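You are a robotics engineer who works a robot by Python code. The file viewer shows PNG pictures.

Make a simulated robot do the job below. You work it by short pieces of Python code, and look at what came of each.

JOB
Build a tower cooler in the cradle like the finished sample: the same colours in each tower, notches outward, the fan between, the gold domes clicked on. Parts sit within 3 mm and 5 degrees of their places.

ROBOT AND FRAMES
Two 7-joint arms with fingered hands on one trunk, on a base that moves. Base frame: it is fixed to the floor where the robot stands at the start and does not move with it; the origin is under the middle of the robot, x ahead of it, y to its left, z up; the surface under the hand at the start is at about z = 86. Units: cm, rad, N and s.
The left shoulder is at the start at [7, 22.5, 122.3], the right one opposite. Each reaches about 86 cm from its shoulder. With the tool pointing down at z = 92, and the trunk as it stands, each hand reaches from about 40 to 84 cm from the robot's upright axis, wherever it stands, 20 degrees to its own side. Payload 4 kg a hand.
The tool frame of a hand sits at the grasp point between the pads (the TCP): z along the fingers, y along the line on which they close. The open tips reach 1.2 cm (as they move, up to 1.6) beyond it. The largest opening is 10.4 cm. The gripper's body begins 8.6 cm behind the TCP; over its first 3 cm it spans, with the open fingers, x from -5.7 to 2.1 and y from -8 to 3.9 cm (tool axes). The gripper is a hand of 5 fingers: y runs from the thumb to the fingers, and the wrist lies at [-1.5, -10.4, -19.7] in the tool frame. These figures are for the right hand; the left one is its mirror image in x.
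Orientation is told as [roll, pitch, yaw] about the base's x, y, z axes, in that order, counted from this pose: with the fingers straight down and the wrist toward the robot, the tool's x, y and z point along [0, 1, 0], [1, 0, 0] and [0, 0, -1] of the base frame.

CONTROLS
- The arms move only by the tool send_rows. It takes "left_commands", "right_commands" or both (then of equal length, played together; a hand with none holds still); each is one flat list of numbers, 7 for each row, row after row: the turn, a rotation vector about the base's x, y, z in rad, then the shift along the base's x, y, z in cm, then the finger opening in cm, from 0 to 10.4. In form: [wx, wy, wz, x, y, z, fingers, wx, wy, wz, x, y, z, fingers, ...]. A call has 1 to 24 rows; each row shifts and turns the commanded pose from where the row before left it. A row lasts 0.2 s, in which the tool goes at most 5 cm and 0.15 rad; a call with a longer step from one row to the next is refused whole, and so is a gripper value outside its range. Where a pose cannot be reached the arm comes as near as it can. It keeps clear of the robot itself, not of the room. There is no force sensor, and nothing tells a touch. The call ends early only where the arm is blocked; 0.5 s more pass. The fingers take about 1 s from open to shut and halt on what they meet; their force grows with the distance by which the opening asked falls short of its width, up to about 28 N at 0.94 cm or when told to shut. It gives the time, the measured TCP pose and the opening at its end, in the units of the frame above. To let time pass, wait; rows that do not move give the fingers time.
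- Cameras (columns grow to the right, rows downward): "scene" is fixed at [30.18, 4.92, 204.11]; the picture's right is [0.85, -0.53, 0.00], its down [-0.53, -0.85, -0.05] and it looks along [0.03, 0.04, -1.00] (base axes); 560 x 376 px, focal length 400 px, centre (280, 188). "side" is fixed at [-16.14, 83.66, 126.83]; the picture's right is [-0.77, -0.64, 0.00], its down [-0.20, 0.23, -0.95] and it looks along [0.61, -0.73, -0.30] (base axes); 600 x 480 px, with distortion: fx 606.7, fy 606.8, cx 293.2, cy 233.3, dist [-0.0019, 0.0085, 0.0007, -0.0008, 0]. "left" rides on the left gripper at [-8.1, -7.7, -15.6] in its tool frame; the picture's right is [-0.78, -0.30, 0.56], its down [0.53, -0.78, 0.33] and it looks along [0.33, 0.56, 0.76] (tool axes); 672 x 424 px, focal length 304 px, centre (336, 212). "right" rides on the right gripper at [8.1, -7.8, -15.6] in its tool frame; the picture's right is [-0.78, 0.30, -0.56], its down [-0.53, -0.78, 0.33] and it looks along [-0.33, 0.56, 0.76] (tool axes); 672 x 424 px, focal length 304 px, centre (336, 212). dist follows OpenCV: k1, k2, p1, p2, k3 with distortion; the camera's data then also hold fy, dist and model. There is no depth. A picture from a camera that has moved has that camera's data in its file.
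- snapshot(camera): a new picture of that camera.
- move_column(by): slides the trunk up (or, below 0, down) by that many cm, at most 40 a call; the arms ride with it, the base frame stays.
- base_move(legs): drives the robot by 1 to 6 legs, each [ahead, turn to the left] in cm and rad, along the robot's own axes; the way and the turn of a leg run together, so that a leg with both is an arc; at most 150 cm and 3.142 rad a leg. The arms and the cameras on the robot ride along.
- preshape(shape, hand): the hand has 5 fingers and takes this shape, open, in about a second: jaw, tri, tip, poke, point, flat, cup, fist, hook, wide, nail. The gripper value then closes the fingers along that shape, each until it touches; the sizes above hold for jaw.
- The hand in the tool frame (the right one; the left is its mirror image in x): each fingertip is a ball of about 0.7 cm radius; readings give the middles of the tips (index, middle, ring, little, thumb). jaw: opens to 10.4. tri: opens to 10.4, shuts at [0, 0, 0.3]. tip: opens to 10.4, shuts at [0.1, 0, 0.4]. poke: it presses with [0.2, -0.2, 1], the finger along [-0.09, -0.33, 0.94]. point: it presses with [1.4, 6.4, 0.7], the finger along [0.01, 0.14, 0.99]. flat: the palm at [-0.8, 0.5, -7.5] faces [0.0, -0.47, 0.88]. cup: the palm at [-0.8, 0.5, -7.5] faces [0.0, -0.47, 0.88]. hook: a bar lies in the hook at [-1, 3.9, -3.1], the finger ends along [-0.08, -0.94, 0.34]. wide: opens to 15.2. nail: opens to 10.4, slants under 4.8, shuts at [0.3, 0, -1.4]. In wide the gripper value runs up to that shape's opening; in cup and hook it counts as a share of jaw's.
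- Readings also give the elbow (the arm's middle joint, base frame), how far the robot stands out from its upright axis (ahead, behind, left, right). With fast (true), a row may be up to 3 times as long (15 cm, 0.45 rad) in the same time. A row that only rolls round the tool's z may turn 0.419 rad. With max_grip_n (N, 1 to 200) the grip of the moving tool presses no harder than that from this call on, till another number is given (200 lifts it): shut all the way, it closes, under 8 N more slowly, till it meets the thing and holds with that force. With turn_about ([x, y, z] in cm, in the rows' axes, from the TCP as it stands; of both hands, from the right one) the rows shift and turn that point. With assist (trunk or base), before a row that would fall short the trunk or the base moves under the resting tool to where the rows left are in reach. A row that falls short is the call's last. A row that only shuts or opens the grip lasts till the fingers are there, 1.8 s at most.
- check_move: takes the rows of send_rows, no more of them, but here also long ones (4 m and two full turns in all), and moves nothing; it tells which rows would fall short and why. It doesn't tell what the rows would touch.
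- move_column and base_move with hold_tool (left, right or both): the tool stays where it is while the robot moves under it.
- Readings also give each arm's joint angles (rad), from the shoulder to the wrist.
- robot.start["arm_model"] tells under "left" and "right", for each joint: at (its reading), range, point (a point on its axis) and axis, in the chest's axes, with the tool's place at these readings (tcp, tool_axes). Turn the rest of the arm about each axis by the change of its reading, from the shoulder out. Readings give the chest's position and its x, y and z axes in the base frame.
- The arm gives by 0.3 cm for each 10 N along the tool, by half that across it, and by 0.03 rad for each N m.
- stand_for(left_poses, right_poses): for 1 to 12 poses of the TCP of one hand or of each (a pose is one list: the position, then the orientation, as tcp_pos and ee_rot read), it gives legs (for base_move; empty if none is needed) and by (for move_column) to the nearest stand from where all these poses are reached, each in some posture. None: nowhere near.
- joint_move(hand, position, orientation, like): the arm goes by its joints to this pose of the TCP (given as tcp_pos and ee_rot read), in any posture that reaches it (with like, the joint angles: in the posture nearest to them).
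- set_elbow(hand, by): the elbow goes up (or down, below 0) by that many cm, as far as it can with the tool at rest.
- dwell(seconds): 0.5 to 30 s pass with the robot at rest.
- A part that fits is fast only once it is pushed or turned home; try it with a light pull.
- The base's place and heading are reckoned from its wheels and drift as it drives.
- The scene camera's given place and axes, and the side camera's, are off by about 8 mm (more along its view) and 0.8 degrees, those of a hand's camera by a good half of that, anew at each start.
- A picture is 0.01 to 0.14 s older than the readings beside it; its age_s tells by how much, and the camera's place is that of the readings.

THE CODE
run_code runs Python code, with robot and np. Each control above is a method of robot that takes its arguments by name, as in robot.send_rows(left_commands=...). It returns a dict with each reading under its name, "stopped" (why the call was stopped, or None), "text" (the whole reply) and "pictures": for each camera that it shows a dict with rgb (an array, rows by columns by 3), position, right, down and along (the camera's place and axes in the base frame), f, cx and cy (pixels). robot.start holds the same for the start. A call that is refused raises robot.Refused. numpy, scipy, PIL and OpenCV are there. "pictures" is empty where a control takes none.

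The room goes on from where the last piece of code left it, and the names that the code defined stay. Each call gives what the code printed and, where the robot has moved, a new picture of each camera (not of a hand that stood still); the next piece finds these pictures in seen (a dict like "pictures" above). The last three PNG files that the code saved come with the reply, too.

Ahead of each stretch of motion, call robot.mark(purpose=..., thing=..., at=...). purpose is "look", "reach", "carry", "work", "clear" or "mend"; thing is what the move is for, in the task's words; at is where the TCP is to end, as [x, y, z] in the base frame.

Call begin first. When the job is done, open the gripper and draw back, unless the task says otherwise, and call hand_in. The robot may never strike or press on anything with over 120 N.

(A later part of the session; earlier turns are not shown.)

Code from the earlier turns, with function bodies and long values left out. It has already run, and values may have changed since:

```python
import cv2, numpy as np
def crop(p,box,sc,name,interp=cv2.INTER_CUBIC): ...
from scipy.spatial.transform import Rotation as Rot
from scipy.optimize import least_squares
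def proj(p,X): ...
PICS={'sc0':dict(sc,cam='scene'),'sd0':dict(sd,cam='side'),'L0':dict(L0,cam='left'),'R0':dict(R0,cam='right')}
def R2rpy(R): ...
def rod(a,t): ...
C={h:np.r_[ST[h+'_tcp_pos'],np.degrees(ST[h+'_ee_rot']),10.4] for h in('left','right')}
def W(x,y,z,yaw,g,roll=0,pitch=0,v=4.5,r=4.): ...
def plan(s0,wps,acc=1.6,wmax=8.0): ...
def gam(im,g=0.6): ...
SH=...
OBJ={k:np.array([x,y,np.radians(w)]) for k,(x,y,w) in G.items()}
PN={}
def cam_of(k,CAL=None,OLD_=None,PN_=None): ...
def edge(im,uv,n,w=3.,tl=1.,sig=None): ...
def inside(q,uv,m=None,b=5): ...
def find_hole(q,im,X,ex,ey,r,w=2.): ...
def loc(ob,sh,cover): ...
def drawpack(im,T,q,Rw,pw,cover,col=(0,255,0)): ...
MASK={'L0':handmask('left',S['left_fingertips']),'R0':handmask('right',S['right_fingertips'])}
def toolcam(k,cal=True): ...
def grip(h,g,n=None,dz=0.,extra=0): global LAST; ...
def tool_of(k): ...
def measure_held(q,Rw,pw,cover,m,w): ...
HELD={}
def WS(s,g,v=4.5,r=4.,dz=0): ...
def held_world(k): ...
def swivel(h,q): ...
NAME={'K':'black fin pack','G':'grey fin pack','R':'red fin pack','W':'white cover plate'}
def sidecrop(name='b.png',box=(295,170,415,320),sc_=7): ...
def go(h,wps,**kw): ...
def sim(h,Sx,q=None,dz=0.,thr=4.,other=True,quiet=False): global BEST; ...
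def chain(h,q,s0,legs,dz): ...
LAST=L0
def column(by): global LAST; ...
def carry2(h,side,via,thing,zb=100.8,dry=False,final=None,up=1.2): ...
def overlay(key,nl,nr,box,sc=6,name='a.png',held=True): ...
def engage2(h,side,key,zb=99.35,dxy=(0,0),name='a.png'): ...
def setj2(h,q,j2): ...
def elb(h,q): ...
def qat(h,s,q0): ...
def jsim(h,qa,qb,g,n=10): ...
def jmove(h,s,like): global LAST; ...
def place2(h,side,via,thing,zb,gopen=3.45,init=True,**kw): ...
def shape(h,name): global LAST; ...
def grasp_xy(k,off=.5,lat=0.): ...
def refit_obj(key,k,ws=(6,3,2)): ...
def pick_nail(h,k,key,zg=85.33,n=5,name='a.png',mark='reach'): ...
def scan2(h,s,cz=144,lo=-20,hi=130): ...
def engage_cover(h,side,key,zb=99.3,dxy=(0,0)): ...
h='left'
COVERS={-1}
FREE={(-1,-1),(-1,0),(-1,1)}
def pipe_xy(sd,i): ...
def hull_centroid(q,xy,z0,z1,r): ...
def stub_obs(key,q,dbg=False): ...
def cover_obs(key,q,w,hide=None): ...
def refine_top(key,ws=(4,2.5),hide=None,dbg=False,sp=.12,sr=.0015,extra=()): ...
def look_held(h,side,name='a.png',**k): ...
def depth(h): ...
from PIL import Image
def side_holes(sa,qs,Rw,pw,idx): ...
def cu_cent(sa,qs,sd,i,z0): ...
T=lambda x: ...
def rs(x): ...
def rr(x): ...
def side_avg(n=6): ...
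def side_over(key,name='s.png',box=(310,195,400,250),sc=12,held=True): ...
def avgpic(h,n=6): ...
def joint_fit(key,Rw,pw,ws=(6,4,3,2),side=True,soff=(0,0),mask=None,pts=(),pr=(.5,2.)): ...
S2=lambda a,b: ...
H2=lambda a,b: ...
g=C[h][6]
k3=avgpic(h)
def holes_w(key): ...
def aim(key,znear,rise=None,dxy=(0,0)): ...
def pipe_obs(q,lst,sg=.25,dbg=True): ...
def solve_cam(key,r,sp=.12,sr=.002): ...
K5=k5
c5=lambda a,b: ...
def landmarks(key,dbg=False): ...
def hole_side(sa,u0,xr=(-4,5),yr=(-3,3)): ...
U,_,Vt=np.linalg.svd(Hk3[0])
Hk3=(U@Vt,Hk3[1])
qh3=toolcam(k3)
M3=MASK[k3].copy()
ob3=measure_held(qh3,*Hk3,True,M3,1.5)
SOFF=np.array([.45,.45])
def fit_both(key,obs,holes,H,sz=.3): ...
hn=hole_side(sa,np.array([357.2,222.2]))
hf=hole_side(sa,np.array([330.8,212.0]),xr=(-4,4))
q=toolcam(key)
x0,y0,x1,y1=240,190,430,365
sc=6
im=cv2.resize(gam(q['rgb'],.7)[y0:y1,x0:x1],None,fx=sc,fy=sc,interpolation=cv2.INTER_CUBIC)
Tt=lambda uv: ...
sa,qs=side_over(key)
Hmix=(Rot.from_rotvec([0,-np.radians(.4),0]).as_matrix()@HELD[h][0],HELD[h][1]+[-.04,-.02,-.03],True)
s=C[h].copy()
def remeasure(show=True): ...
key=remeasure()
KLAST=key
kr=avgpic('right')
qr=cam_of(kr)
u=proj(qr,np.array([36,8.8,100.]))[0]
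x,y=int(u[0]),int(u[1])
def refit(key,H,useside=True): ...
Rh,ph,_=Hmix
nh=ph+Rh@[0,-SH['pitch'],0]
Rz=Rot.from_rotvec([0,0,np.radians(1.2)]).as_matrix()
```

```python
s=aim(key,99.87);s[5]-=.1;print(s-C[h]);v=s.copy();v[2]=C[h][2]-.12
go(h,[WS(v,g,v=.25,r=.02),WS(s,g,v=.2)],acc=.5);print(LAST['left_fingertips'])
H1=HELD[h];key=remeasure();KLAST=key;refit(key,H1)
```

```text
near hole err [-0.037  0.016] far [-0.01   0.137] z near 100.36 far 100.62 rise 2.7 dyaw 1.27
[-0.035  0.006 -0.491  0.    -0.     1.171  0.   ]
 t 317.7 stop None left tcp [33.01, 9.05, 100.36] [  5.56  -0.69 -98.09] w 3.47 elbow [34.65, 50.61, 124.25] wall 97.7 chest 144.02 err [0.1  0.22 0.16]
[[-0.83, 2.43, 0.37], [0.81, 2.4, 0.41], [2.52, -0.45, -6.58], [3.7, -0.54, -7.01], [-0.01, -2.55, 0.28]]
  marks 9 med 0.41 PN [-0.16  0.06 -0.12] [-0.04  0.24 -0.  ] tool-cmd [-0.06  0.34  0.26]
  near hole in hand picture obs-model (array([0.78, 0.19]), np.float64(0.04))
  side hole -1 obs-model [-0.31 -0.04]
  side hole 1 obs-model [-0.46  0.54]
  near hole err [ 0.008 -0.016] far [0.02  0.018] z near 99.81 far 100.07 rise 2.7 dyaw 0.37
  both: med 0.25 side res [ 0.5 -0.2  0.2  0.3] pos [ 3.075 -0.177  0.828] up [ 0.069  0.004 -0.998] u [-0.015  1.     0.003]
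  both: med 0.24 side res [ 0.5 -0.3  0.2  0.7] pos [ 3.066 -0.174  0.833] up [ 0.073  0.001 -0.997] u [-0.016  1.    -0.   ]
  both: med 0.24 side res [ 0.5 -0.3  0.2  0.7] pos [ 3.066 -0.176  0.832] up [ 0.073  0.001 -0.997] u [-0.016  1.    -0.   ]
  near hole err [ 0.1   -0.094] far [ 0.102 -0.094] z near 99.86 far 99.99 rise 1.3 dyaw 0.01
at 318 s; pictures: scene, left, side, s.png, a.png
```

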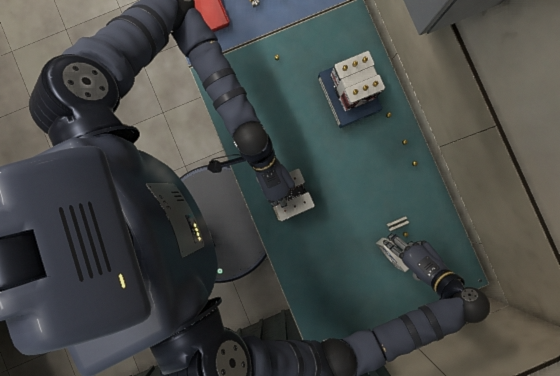

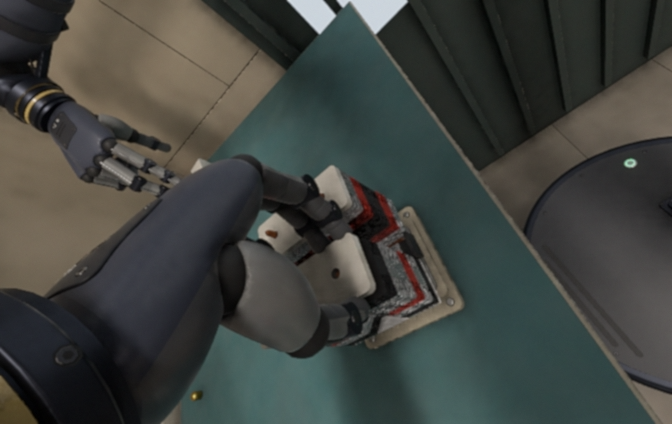

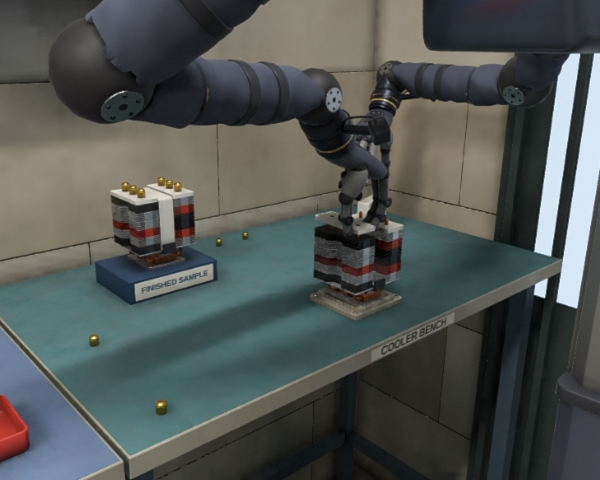

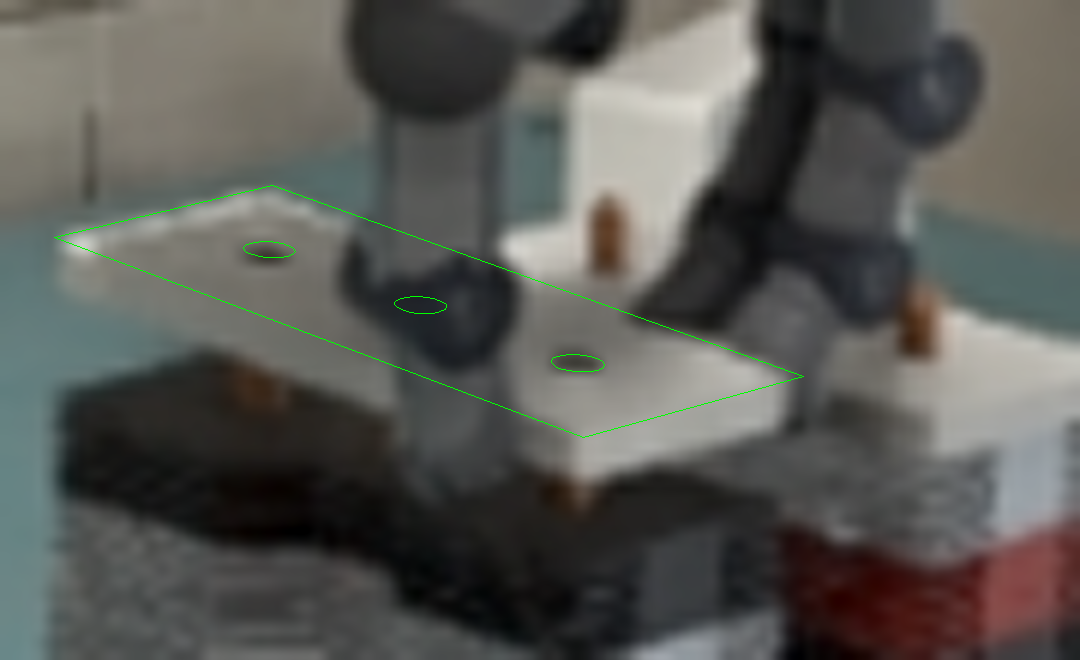

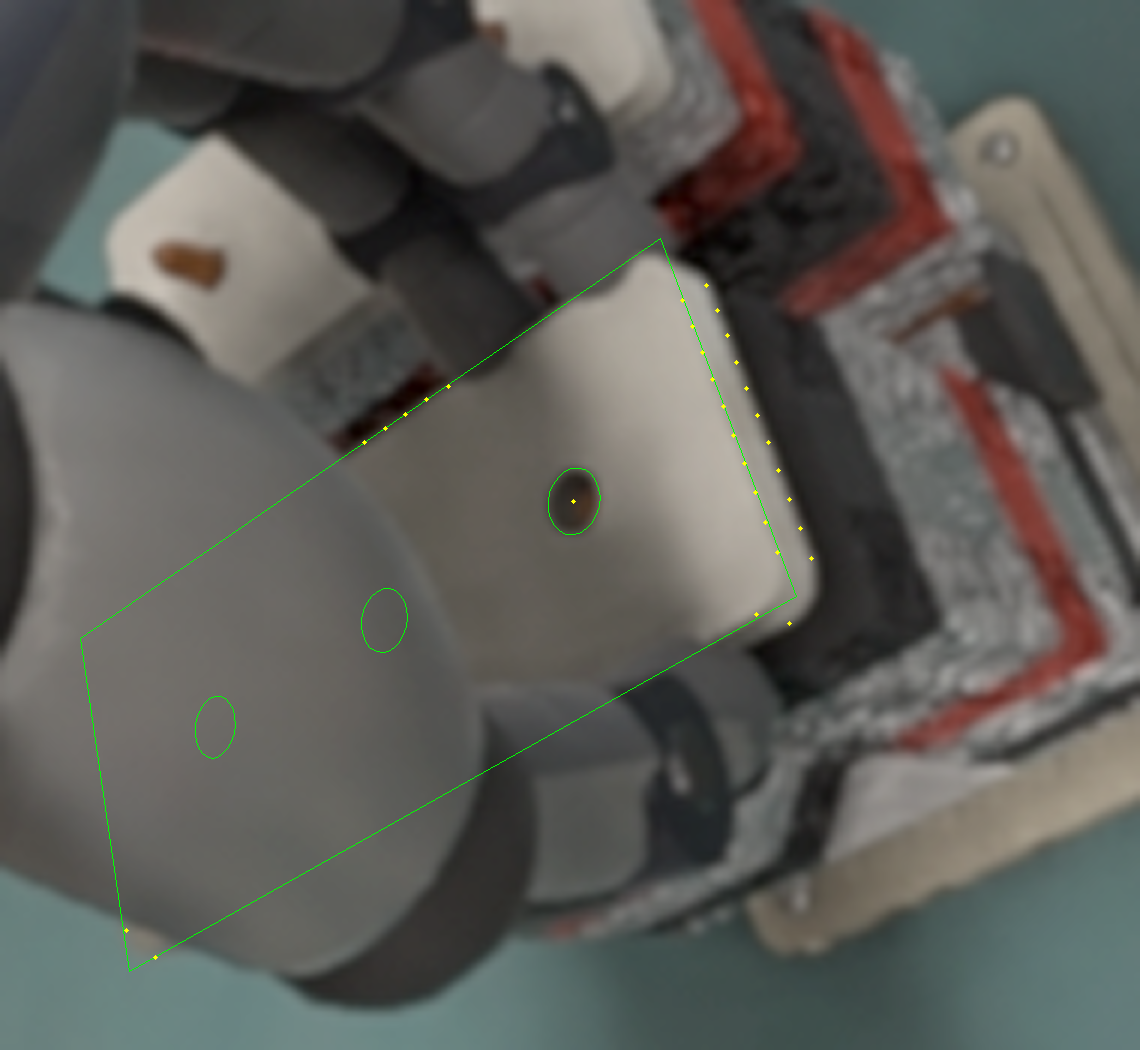

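```python
s=C[h].copy();s[:3]+=[.03,-.03,-.4]
go(h,[WS(s,g,v=.2)],acc=.5);print(LAST['left_fingertips'])
H1=HELD[h];key=remeasure();KLAST=key
```

```text
t 319.1 stop None left tcp [33.03, 9.08, 99.94] [  5.56  -0.69 -98.09] w 3.47 elbow [34.57, 50.38, 124.28] wall 97.4 chest 144.02 err [0.09 0.28 0.14]
[[-0.83, 2.43, 0.37], [0.81, 2.4, 0.41], [2.52, -0.45, -6.58], [3.64, -0.59, -7.13], [-0.01, -2.55, 0.28]]
  marks 10 med 0.40 PN [-0.21  0.02 -0.15] [-0.09  0.17  0.01] tool-cmd [-0.05  0.38  0.28]
  near hole in hand picture obs-model (array([-0.12,  0.  ]), np.float64(0.06))
  side hole -1 obs-model [-1.78  0.46]
  side hole 1 obs-model [-1.04  0.69]
  near hole err [ 0.068 -0.102] far [ 0.068 -0.108] z near 99.48 far 99.61 rise 1.3 dyaw -0.06
at 320 s; pictures: scene, left, side, a.png, s.png
```

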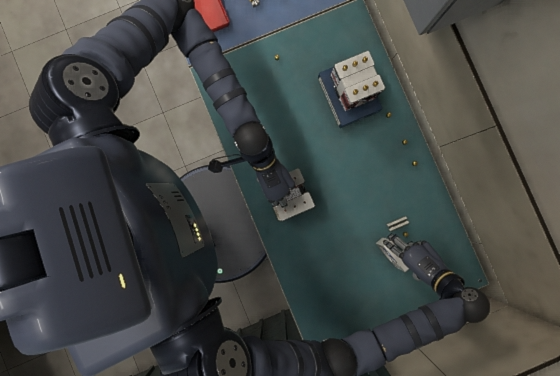

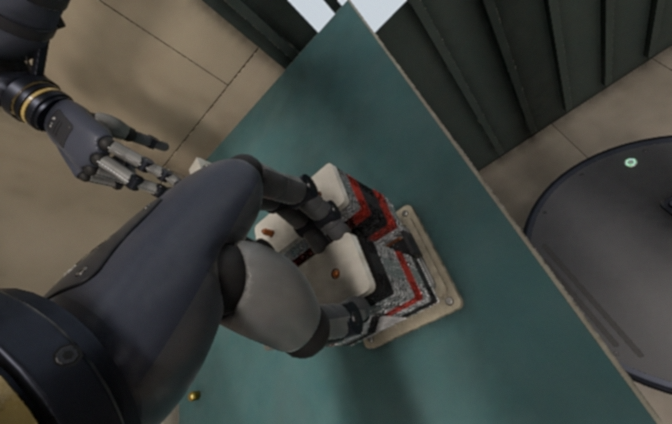

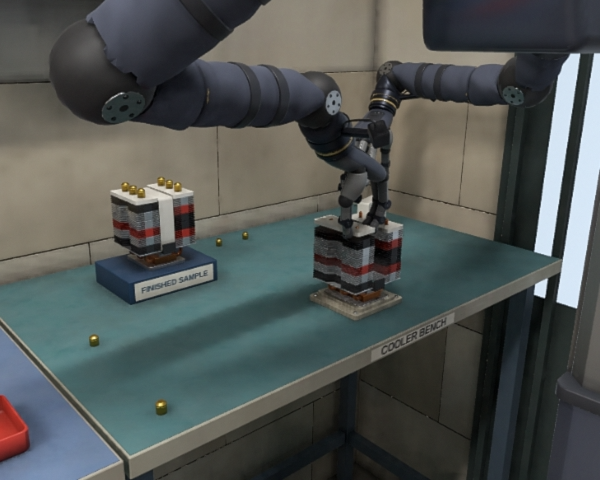

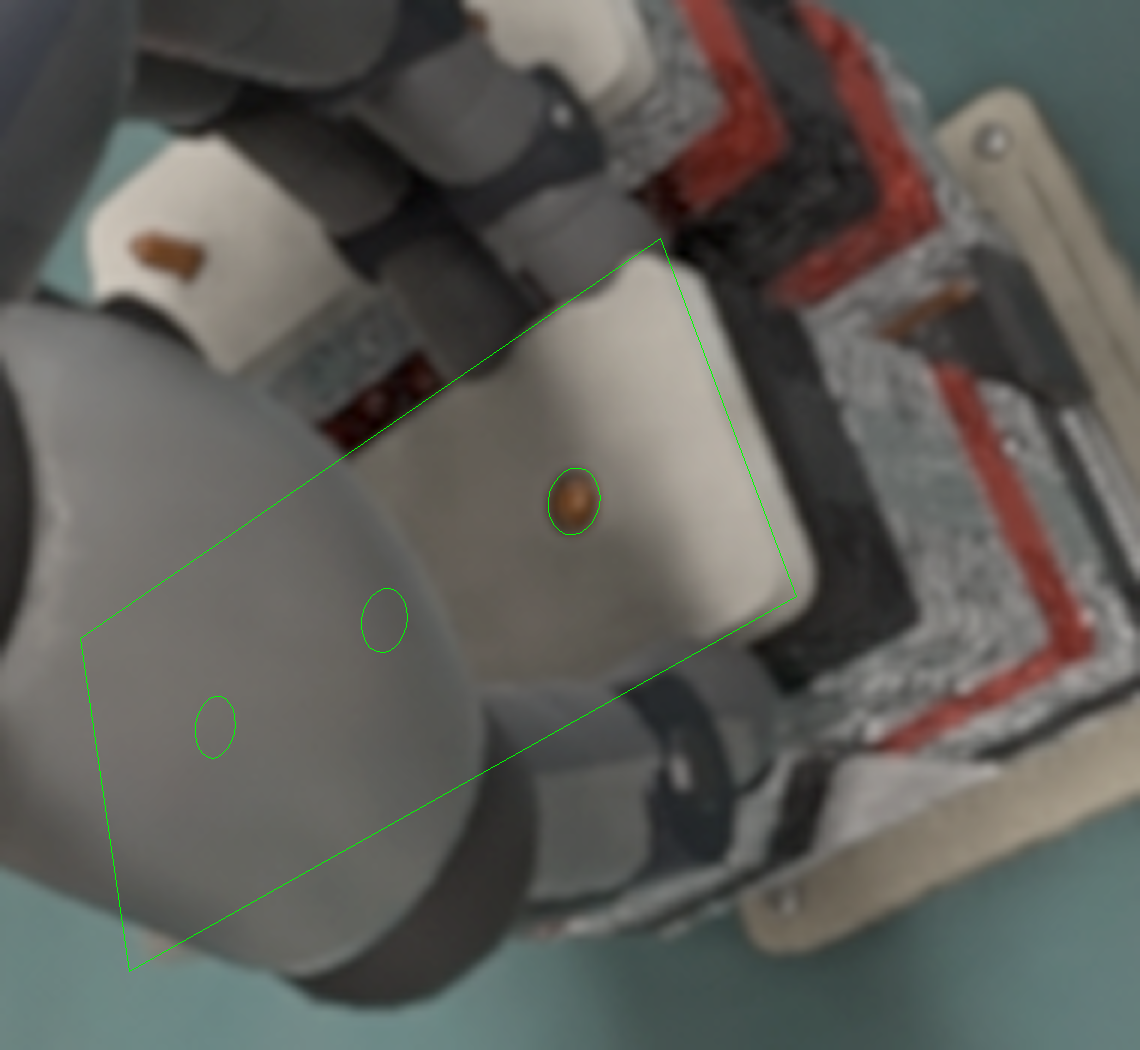

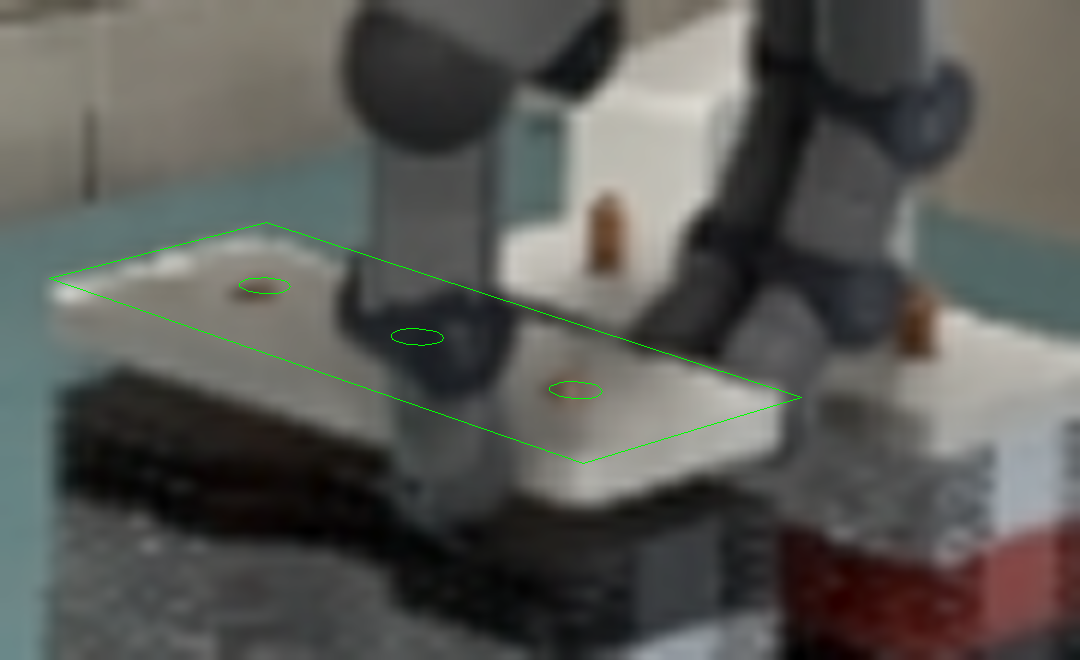

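```python
s=C[h].copy();s[:3]+=[.03,-.04,-.5]
go(h,[WS(s,g,v=.3)],acc=.5)
robot.mark(purpose='clear',thing=NAME['W'],at=[float(s[0]),float(s[1]),103.5])
grip(h,4.8)
kk=avgpic(h,3);crop(gam(PICS[kk]['rgb'],.7),(240,160,430,365),5,'a.png');sidecrop('s.png',(305,195,410,260),10)
```

```text
t 320.6 stop None left tcp [33.19, 9.01, 99.65] [  5.56  -0.8  -98.26] w 3.44 elbow [34.44, 50.28, 123.89] wall 97.3 chest 144.02 err [0.22 0.25 0.35]
 t 321.9 stop None left tcp [33.18, 8.99, 99.65] [  5.5   -0.8  -98.26] w 4.68 elbow [34.44, 50.28, 123.89] wall 97.3 chest 144.02 err [0.21 0.23 0.35]
  tips [[-0.93, 3.05, 0.39], [0.75, 3.12, 0.33], [2.49, -0.63, -5.68], [3.62, -0.82, -6.26], [0.04, -3.23, 0.3]]
at 322 s; pictures: scene, left, side, a.png, s.png
```

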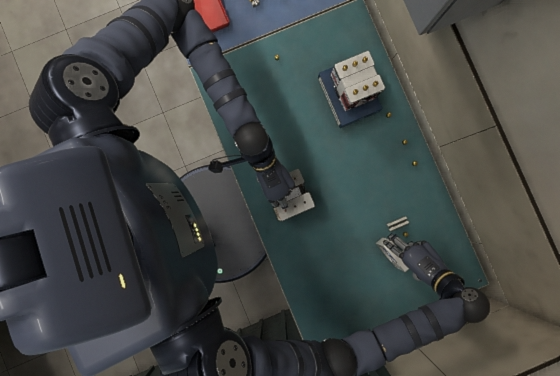

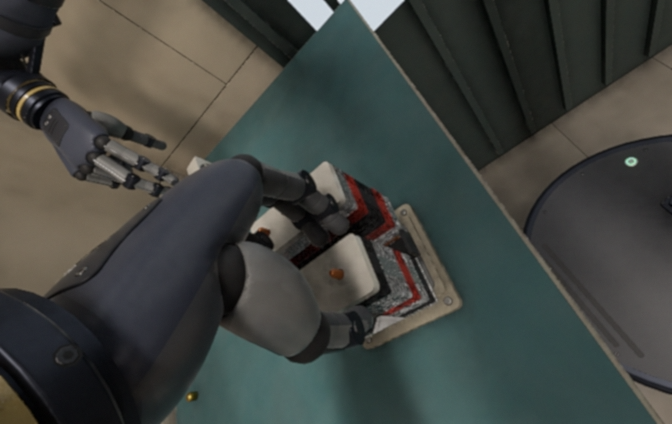

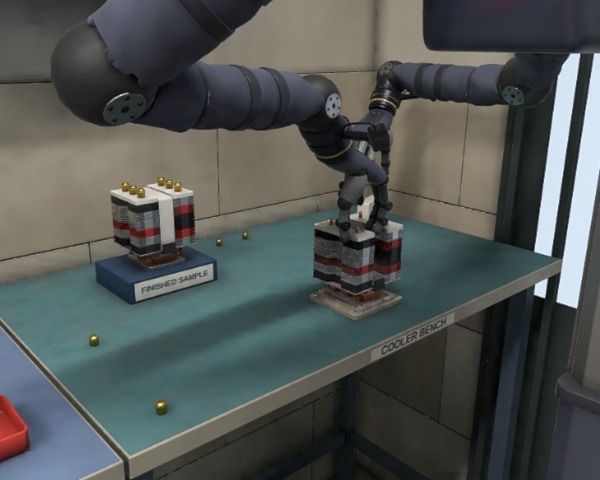

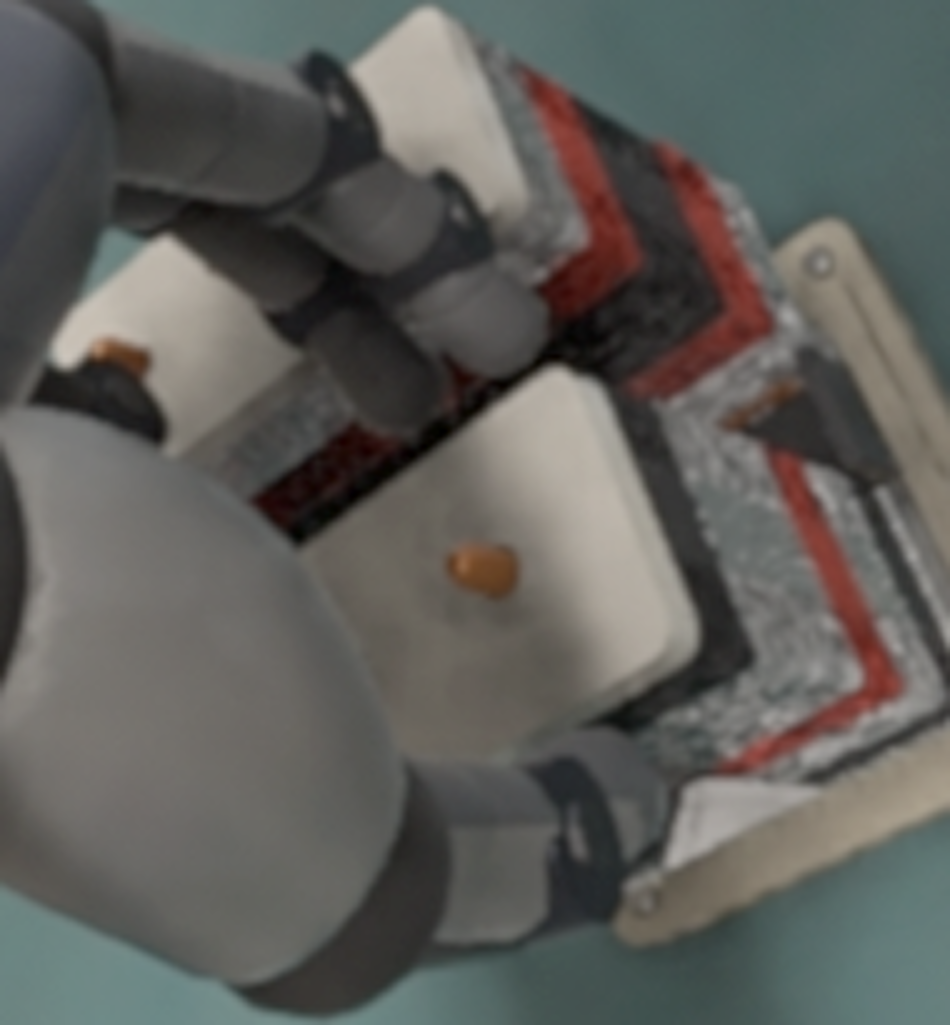

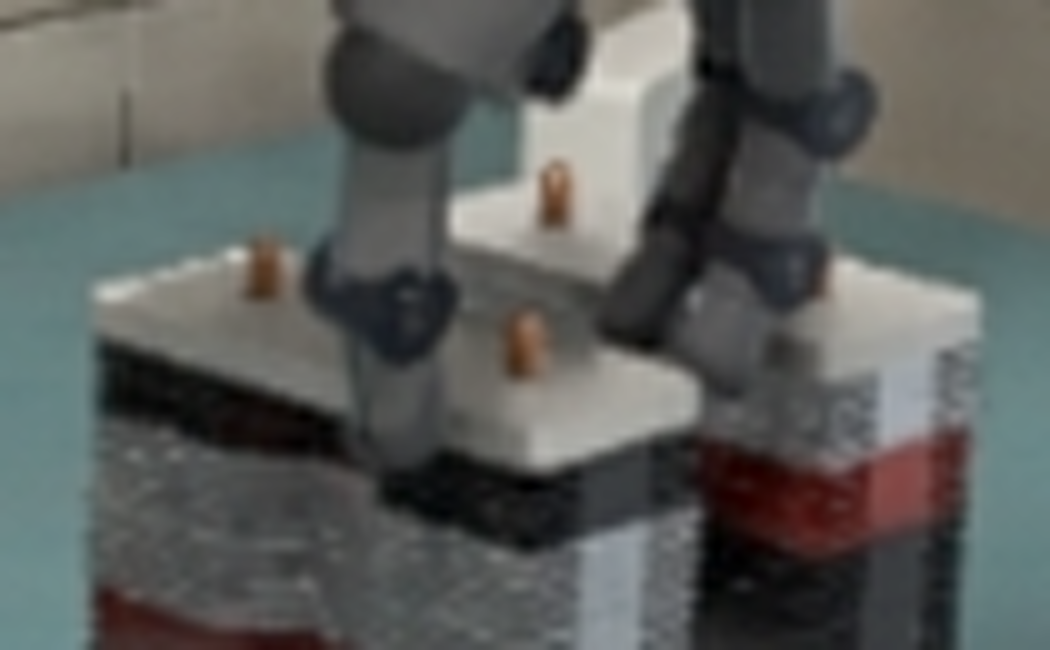

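```python
COVERS.add(1);FREE|={(1,-1),(1,0),(1,1)}
DOM={1:(73.6,10.2),2:(73.2,.8),3:(72.1,-6.),4:(58.5,-22.2),5:(54.5,42.6),6:(34.1,46.9)}
s=C[h].copy();up=s.copy();up[2]=103.2
wps=[WS(up,4.8,v=2.,r=1.5),W(33.6,25,103,-92,4.2,v=4.5,r=6),W(34.1,46.4,96,-80,3.4,v=4.5,r=3),W(34.1,46.8,92,-80,3.2,v=2.5)]
Sx=plan(C[h],wps);sim(h,Sx)
q_=chain(h,LAST[h+'_joint angles'],C[h],[('reach',wps),('down',[W(34.1,46.8,86.8,-80,3)]),('carry',[W(34,40,100,-85,3),W(33.3,9.2,102,-90,3)]),('D5',[W(40,20,104,-80,3),W(54.5,42.6,95,-65,3),W(54.5,42.6,86.8,-65,3)]),('carry',[W(52,38,100,-70,3),W(38.8,8.3,102,-85,3)])],0)
```

```text
sim left 14 rows ikerr 0.001 sw 137 elbow [ 21.  66. 138.] q2 1.43 near limits {} {'cooler/hand': (-1.4, 1), 'plates/hand': (-0.5, 1)}
   reach 14 {'wall': 46.94, 'torso': 8.35, 'j4': 0.23, 'j6': 1.14, 'j2': 0.63, 'obs': 13.11, 'err': 0.0, 'jo': 0.31} sw 137
   down 4 {'wall': 76.05, 'torso': 31.27, 'j4': 0.8, 'j6': 1.6, 'j2': 1.29, 'obs': 12.76, 'err': 0.0, 'jo': 0.2} sw 138
   carry 14 {'wall': 48.08, 'torso': 9.16, 'j4': 0.26, 'j6': 1.16, 'j2': 0.64, 'obs': 13.49, 'err': 0.0, 'jo': 0.25} sw 73
   D5 15 {'wall': 48.89, 'torso': 9.49, 'j4': 0.32, 'j6': 1.17, 'j2': 0.67, 'obs': 12.7, 'err': 0.0, 'jo': 0.58} sw 107
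   carry 14 {'wall': 48.38, 'torso': 13.46, 'j4': 0.48, 'j6': 1.27, 'j2': 0.61, 'obs': 13.51, 'err': 0.0, 'jo': 0.6} sw 82
at 322 s; pictures: none, as the robot has not moved
```

```python
robot.mark(purpose='reach',thing='gold dome',at=[34.1,46.8,92.])
go(h,wps)
kd6=avgpic('left');q=cam_of(kd6);u=proj(q,np.r_[DOM[6],86.7])[0];print(u);x,y=int(u[0]),int(u[1]);crop(gam(q['rgb'],.7),(x-40,y-40,x+40,y+40),10,'a.png')
crop(gam(PICS['s'+kd6]['rgb'],.75),(300,185,415,320),8,'s.png')
kfan=avgpic('right');crop(gam(PICS[kfan]['rgb'],.75),(160,130,420,400),4,'b.png')
```

```text
t 325.1 stop None left tcp [34.15, 47.19, 92.27] [  0.17  -0.11 -80.04] w 3.37 elbow [20.08, 66.34, 138.57] wall 111.0 chest 144.02 err [0.05 0.39 0.27]
[376.551 278.982]
at 325 s; pictures: scene, left, side, a.png, s.png, b.png
```

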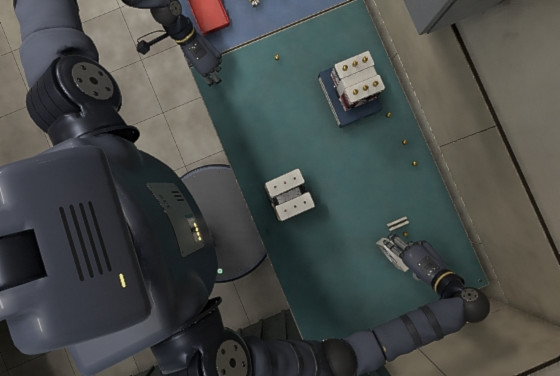

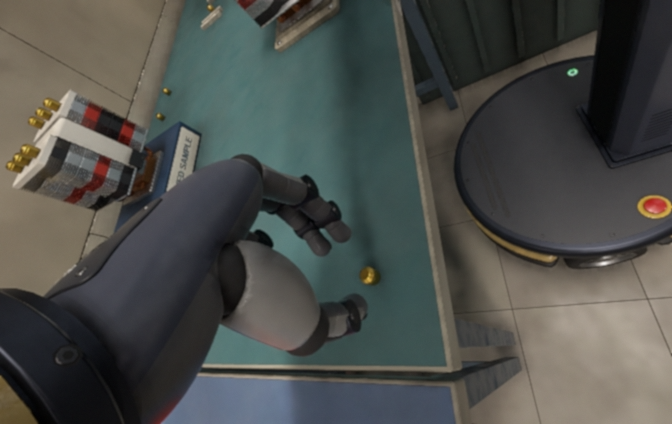

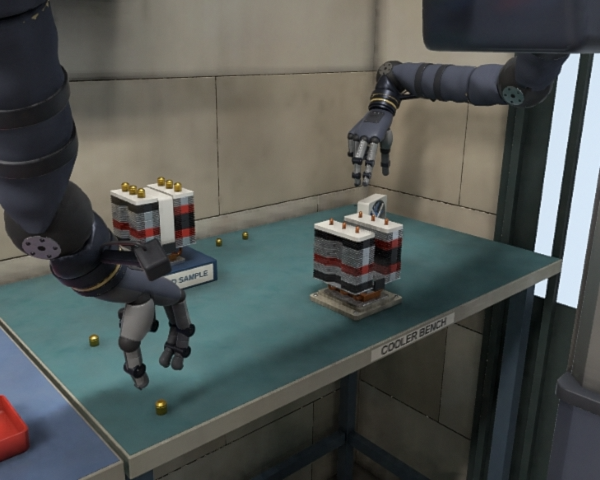

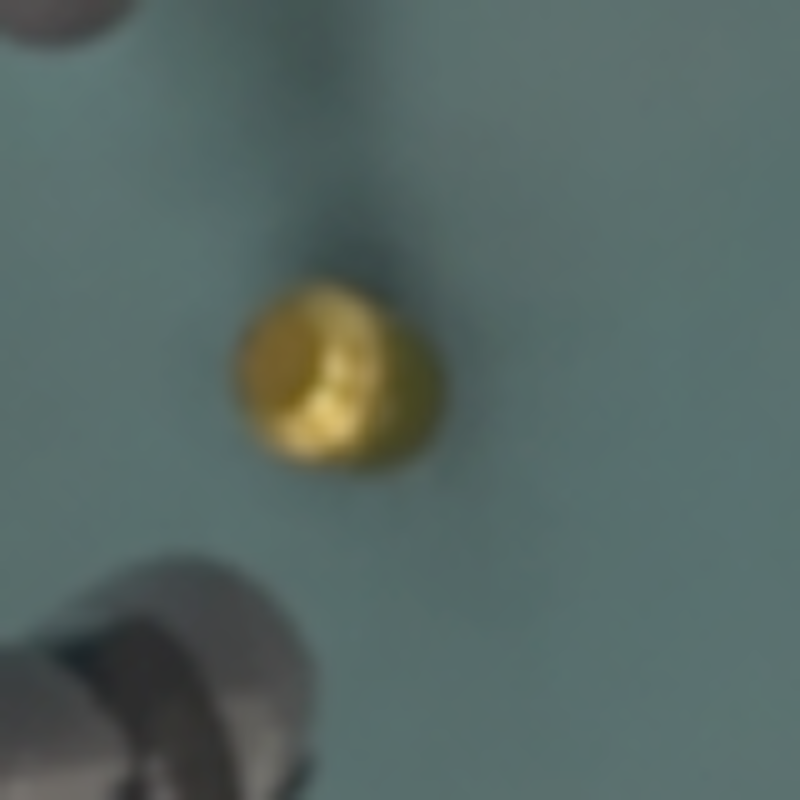

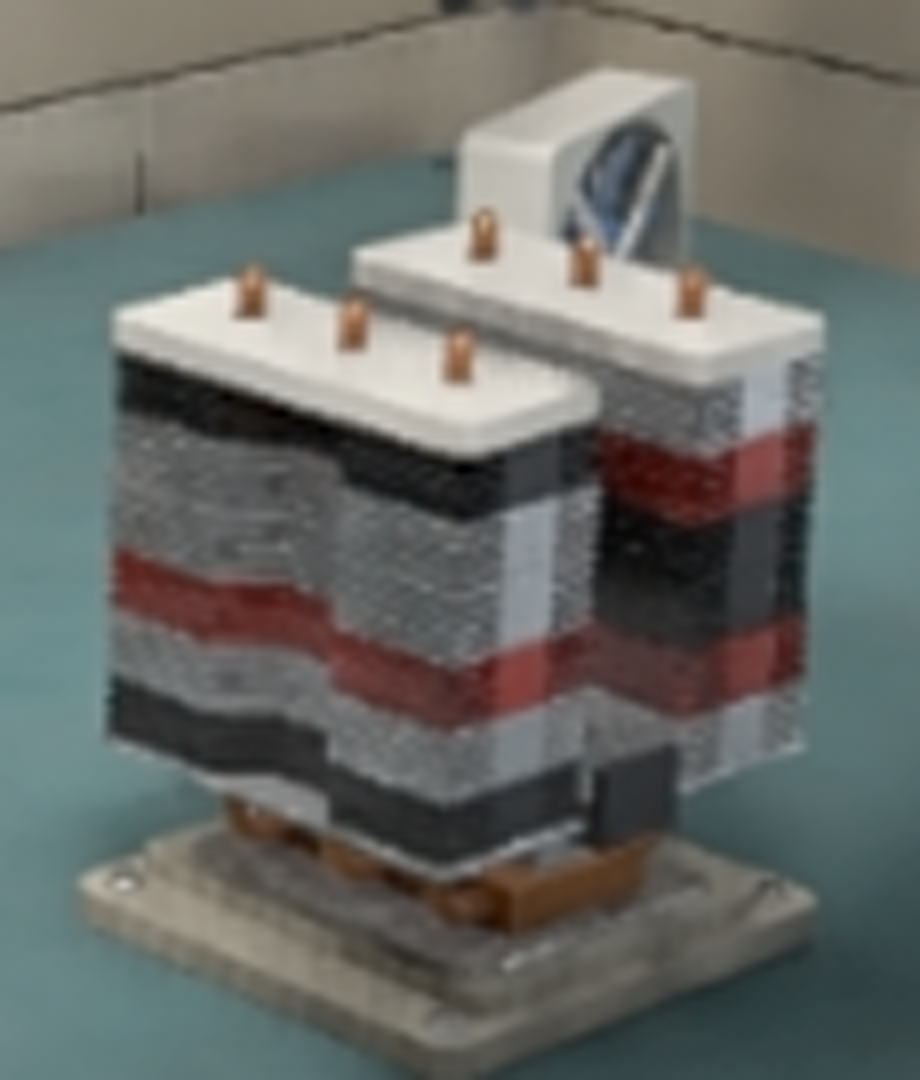

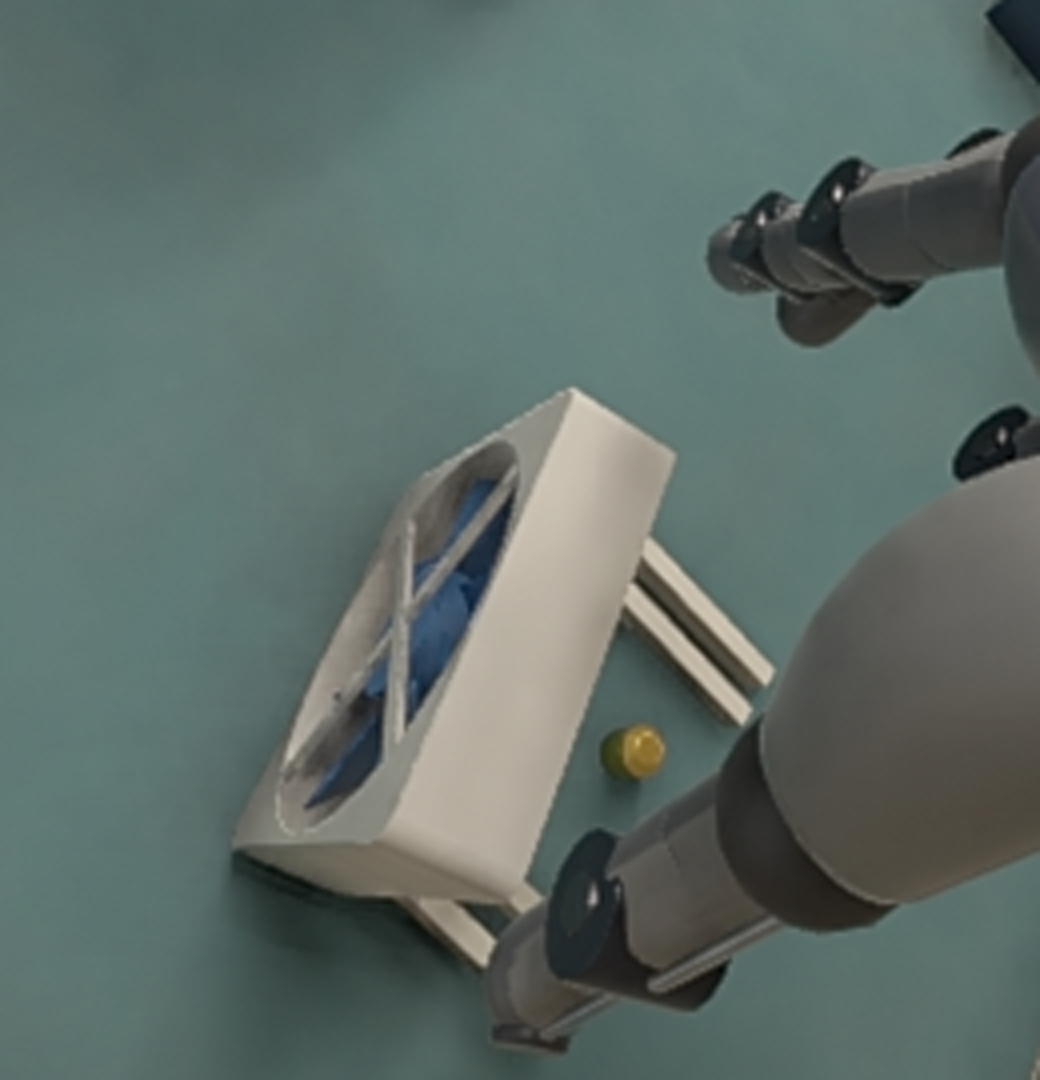

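```python
FS=dict(L=9.2,T=2.55,H=9.15)
# fan frame: x across the thickness, y along the length, z up from the bottom
def fan_edges(FS):
    a,b,H=FS['T']/2,FS['L']/2,FS['H'];r=.7;E=[]
    for sx in(-1,1):
        E+=[((sx*a,-b+r,H),(sx*a,b-r,H),(sx,0,0),(0,0,1)),((sx*a,-b+r,0),(sx*a,b-r,0),(sx,0,0),(0,0,-1))]
        for sy in(-1,1): E.append(((sx*a,sy*b,r),(sx*a,sy*b,H-r),(sx,0,0),(0,sy,0)))
    return E
def fan_obs(q,Rw,pw,m,w,FS,minc=4,step=.5,sil_only=False):
    im=q['rgb'].astype(float);cl=Rw.T@(q['position']-pw);out=[]
    for j,(A,B,n1,n2) in enumerate(fan_edges(FS)):
        A,B=np.array(A),np.array(B);v1,v2=(cl-A)@n1>0,(cl-A)@n2>0
        if not(v1 or v2) or (sil_only and v1 and v2): continue
        for t in np.linspace(0,1,int(np.linalg.norm(B-A)/step)):
            X=pw+Rw@(A+(B-A)*t);uv=proj(q,X)[0]
            if not inside(q,uv,m): continue
            tt=proj(q,X+Rw@(B-A)*.01)[0]-uv;n=np.array([tt[1],-tt[0]]);n/=np.linalg.norm(n);o=edge(im,uv,n,w,2.)
            if o and o[1]>minc: out.append((j,t,uv+o[0]*n,n,.8 if v1 and v2 else .35))
    return out
def fan_loc(ob,FS):
    E=fan_edges(FS);return np.array([np.array(E[o[0]][0])*(1-o[1])+np.array(E[o[0]][1])*o[1] for o in ob])
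def fan_draw(q,Rw,pw,box,sc,name,ob=(),FS_=None):
    x0,y0,x1,y1=box;im=cv2.resize(gam(q['rgb'],.75)[y0:y1,x0:x1],None,fx=sc,fy=sc,interpolation=cv2.INTER_CUBIC);Tt=lambda uv:((np.array(uv)-[x0,y0])*sc).astype(np.int32)
    for A,B,_,_ in fan_edges(FS_ or FS): cv2.polylines(im,[Tt(proj(q,pw+np.array([A,B])@Rw.T))],False,(0,255,0),1)
    for o in ob: cv2.circle(im,tuple(int(v) for v in Tt(o[2])),2,(255,0,0),-1)
    if name: Image.fromarray(im).save(name)
    return im,Tt
q=cam_of(kfan);x=np.array([51.63,-24.33,np.radians(7.03),9.2,2.55,9.15]);x00=x.copy()
for w in(5,3,2,1.5):
    F_=dict(L=x[3],T=x[4],H=x[5]);Rw=rod([0,0,1.],x[2]);pw=np.r_[x[:2],85.93];ob=fan_obs(q,Rw,pw,MASK[kfan],w,F_)
    uv,n,sg=[np.array([o[j] for o in ob]) for j in(2,3,4)]
    def f(x): F_=dict(L=x[3],T=x[4],H=x[5]);return np.r_[((proj(q,np.r_[x[:2],85.93]+fan_loc(ob,F_)@rod([0,0,1.],x[2]).T)-uv)*n).sum(1)/sg,(x[3]-x[5])/.05,(x-x00)/[1,1,.1,.15,.15,.15]]
    x=least_squares(f,x,loss='soft_l1').x;print(x.round(3),np.degrees(x[2]).round(2),len(ob),np.median(np.abs(f(x)[:len(ob)])).round(2))
FS=dict(L=x[3],T=x[4],H=x[5]);FAN=(rod([0,0,1.],x[2]),np.r_[x[:2],85.93]);fan_draw(q,*FAN,(200,210,370,380),6,'a.png',ob)
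fan_draw(cam_of('s'+kfan),*FAN,(350,185,395,225),20,'s.png');RT,pT=tool_of(kfan);print(pT-C['right'][:3],np.degrees(R2rpy(RT)))
```

```text
[ 51.761 -24.252   0.124   9.272   2.651   8.998] 7.12 90 0.52
[ 51.758 -24.244   0.123   9.296   2.642   9.014] 7.07 90 0.46
[ 51.756 -24.235   0.124   9.311   2.639   9.017] 7.09 89 0.39
[ 51.749 -24.24    0.124   9.3     2.635   9.035] 7.09 88 0.41
[-0.015  0.114 -0.099] [-0.199 -0.096 96.905]
at 325 s; pictures: a.png, s.png
```

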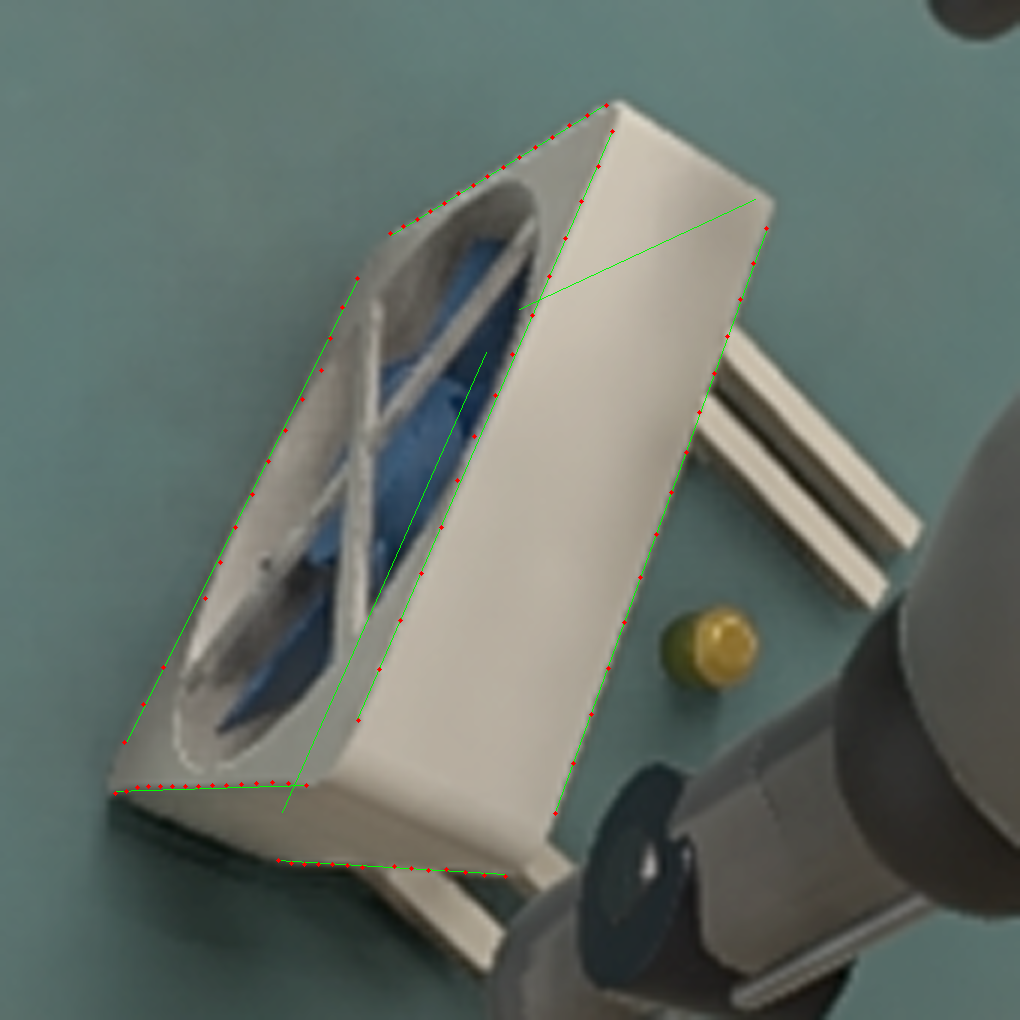

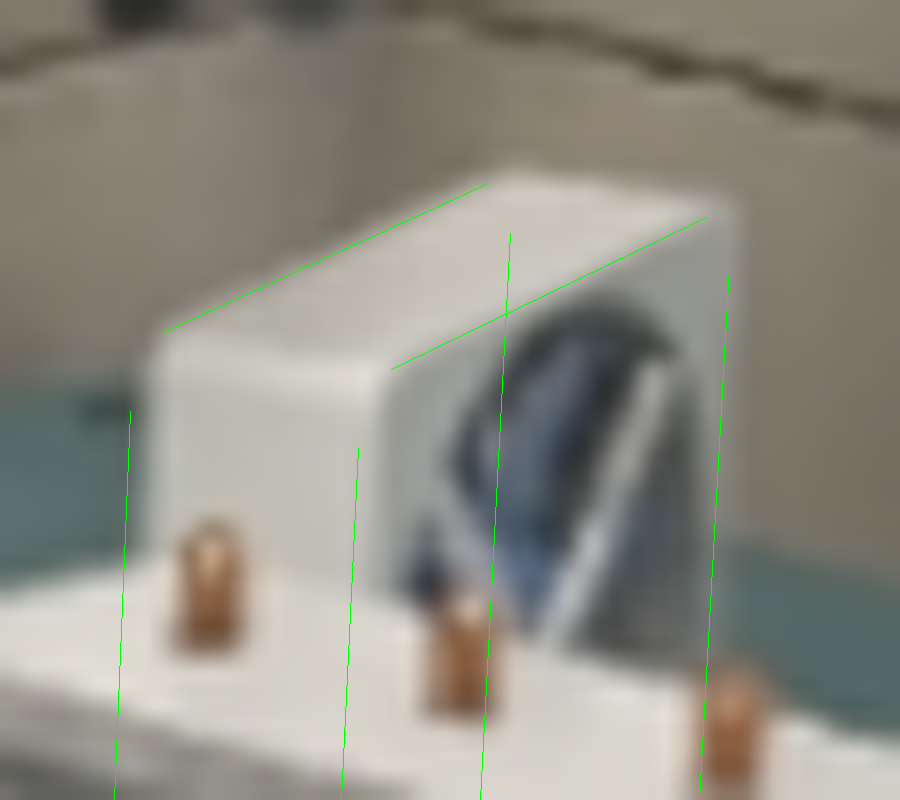

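```python
h='right'
def fan_fit(key,R0,p0,ws=(4,3,2,1.5),sT=None,pr=(2,2,4,.3,.3,.3),mask=None,name='a.png',box=(200,210,370,380),sc=6,world=False):
    q=toolcam(key);x=np.r_[np.zeros(6),FS['T']];Tf=lambda x:(Rot.from_rotvec(x[:3]).as_matrix()@R0,p0+x[3:6]);M=MASK[key] if mask is None else mask
    for w in ws:
        ob=fan_obs(q,*Tf(x),M,w,dict(FS,T=x[6]));uv,n,sg=[np.array([o[j] for o in ob]) for j in(2,3,4)]
        def f(x): R_,p_=Tf(x);return np.r_[((proj(q,p_+fan_loc(ob,dict(FS,T=x[6]))@R_.T)-uv)*n).sum(1)/sg*.6,x[:6]/np.r_[np.radians(pr[:3]),pr[3:]],(x[6]-FS['T'])/(sT or 1e-4)]
        x=least_squares(f,x,loss='soft_l1').x
    R_,p_=Tf(x);print('  fan: n',len(ob),'res %.2f'%np.median(np.abs(f(x)[:len(ob)])),'T %.3f'%x[6],'bottom',p_,'top',p_+R_[:,2]*FS['H'],'up',R_[:,2],'len',R_[:,1])
    if name: fan_draw(q,R_,p_,box,sc,name,ob,dict(FS,T=x[6]))
    return R_,p_,x[6]
FS=dict(L=9.2,T=2.6,H=9.2);RT,pT=tool_of(kfan)
Rf,pf,Tk=fan_fit(kfan,RT.T@FAN[0],RT.T@(FAN[1]-pT),sT=.2);print(pT+RT@pf,pT+RT@(pf+Rf[:,2]*9.2),RT@Rf)
cx,cy=OBJ['P'][:2];ys=np.degrees(OBJ['P'][2])+90;print(ys)
q_=chain(h,LAST[h+'_joint angles'],C[h],[('down',[W(51.7,-24.3,94.6,97,10)]),('carry',[W(51.7,-24.3,99,97,8,r=2),W(49,-12,108,125,8,r=6),W(39,3,110,165,8,r=3),W(cx,cy,109.3,ys,8),]),('in',[W(cx,cy,98.4,ys,8)]),('out',[W(cx,cy,104,ys,10)])],0)
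print(LAST[h+'_joint angles'],swivel(h,LAST[h+'_joint angles']),q_)
```

```text
fan: n 89 res 0.26 T 2.602 bottom [-0.039 -0.121 13.832] top [ 0.022 -0.155  4.632] up [ 0.007 -0.004 -1.   ] len [ 0.005  1.    -0.004]
[ 51.717 -24.307  86.07 ] [ 51.631 -24.367  95.269] [[ 0.992 -0.125 -0.009]
 [ 0.125  0.992 -0.007]
 [ 0.01   0.005  1.   ]]
170.76822852839499
   down 4 {'wall': 6.76, 'torso': 19.83, 'j4': 1.42, 'j6': 0.27, 'j2': 0.51, 'obs': 11.53, 'err': 0.0, 'jo': 1.1} sw 39
   carry 14 {'wall': 6.91, 'torso': 18.58, 'j4': 0.7, 'j6': 0.11, 'j2': 0.38, 'obs': 12.46, 'err': 0.0, 'jo': 1.12} sw 64
   in 6 {'wall': 13.8, 'torso': 18.91, 'j4': 0.71, 'j6': 0.25, 'j2': 0.35, 'obs': 10.61, 'err': 0.0, 'jo': 1.11} sw 66
   out 4 {'wall': 13.93, 'torso': 19.35, 'j4': 0.79, 'j6': 0.31, 'j2': 0.35, 'obs': 11.35, 'err': 0.0, 'jo': 1.12} sw 66
[0.532, 0.555, -0.241, 1.112, 1.229, -1.749, -1.777] 38.56403836618294 [ 0.906  0.373 -1.401  1.723  1.586 -1.697 -1.74 ]
at 325 s; pictures: a.png
```

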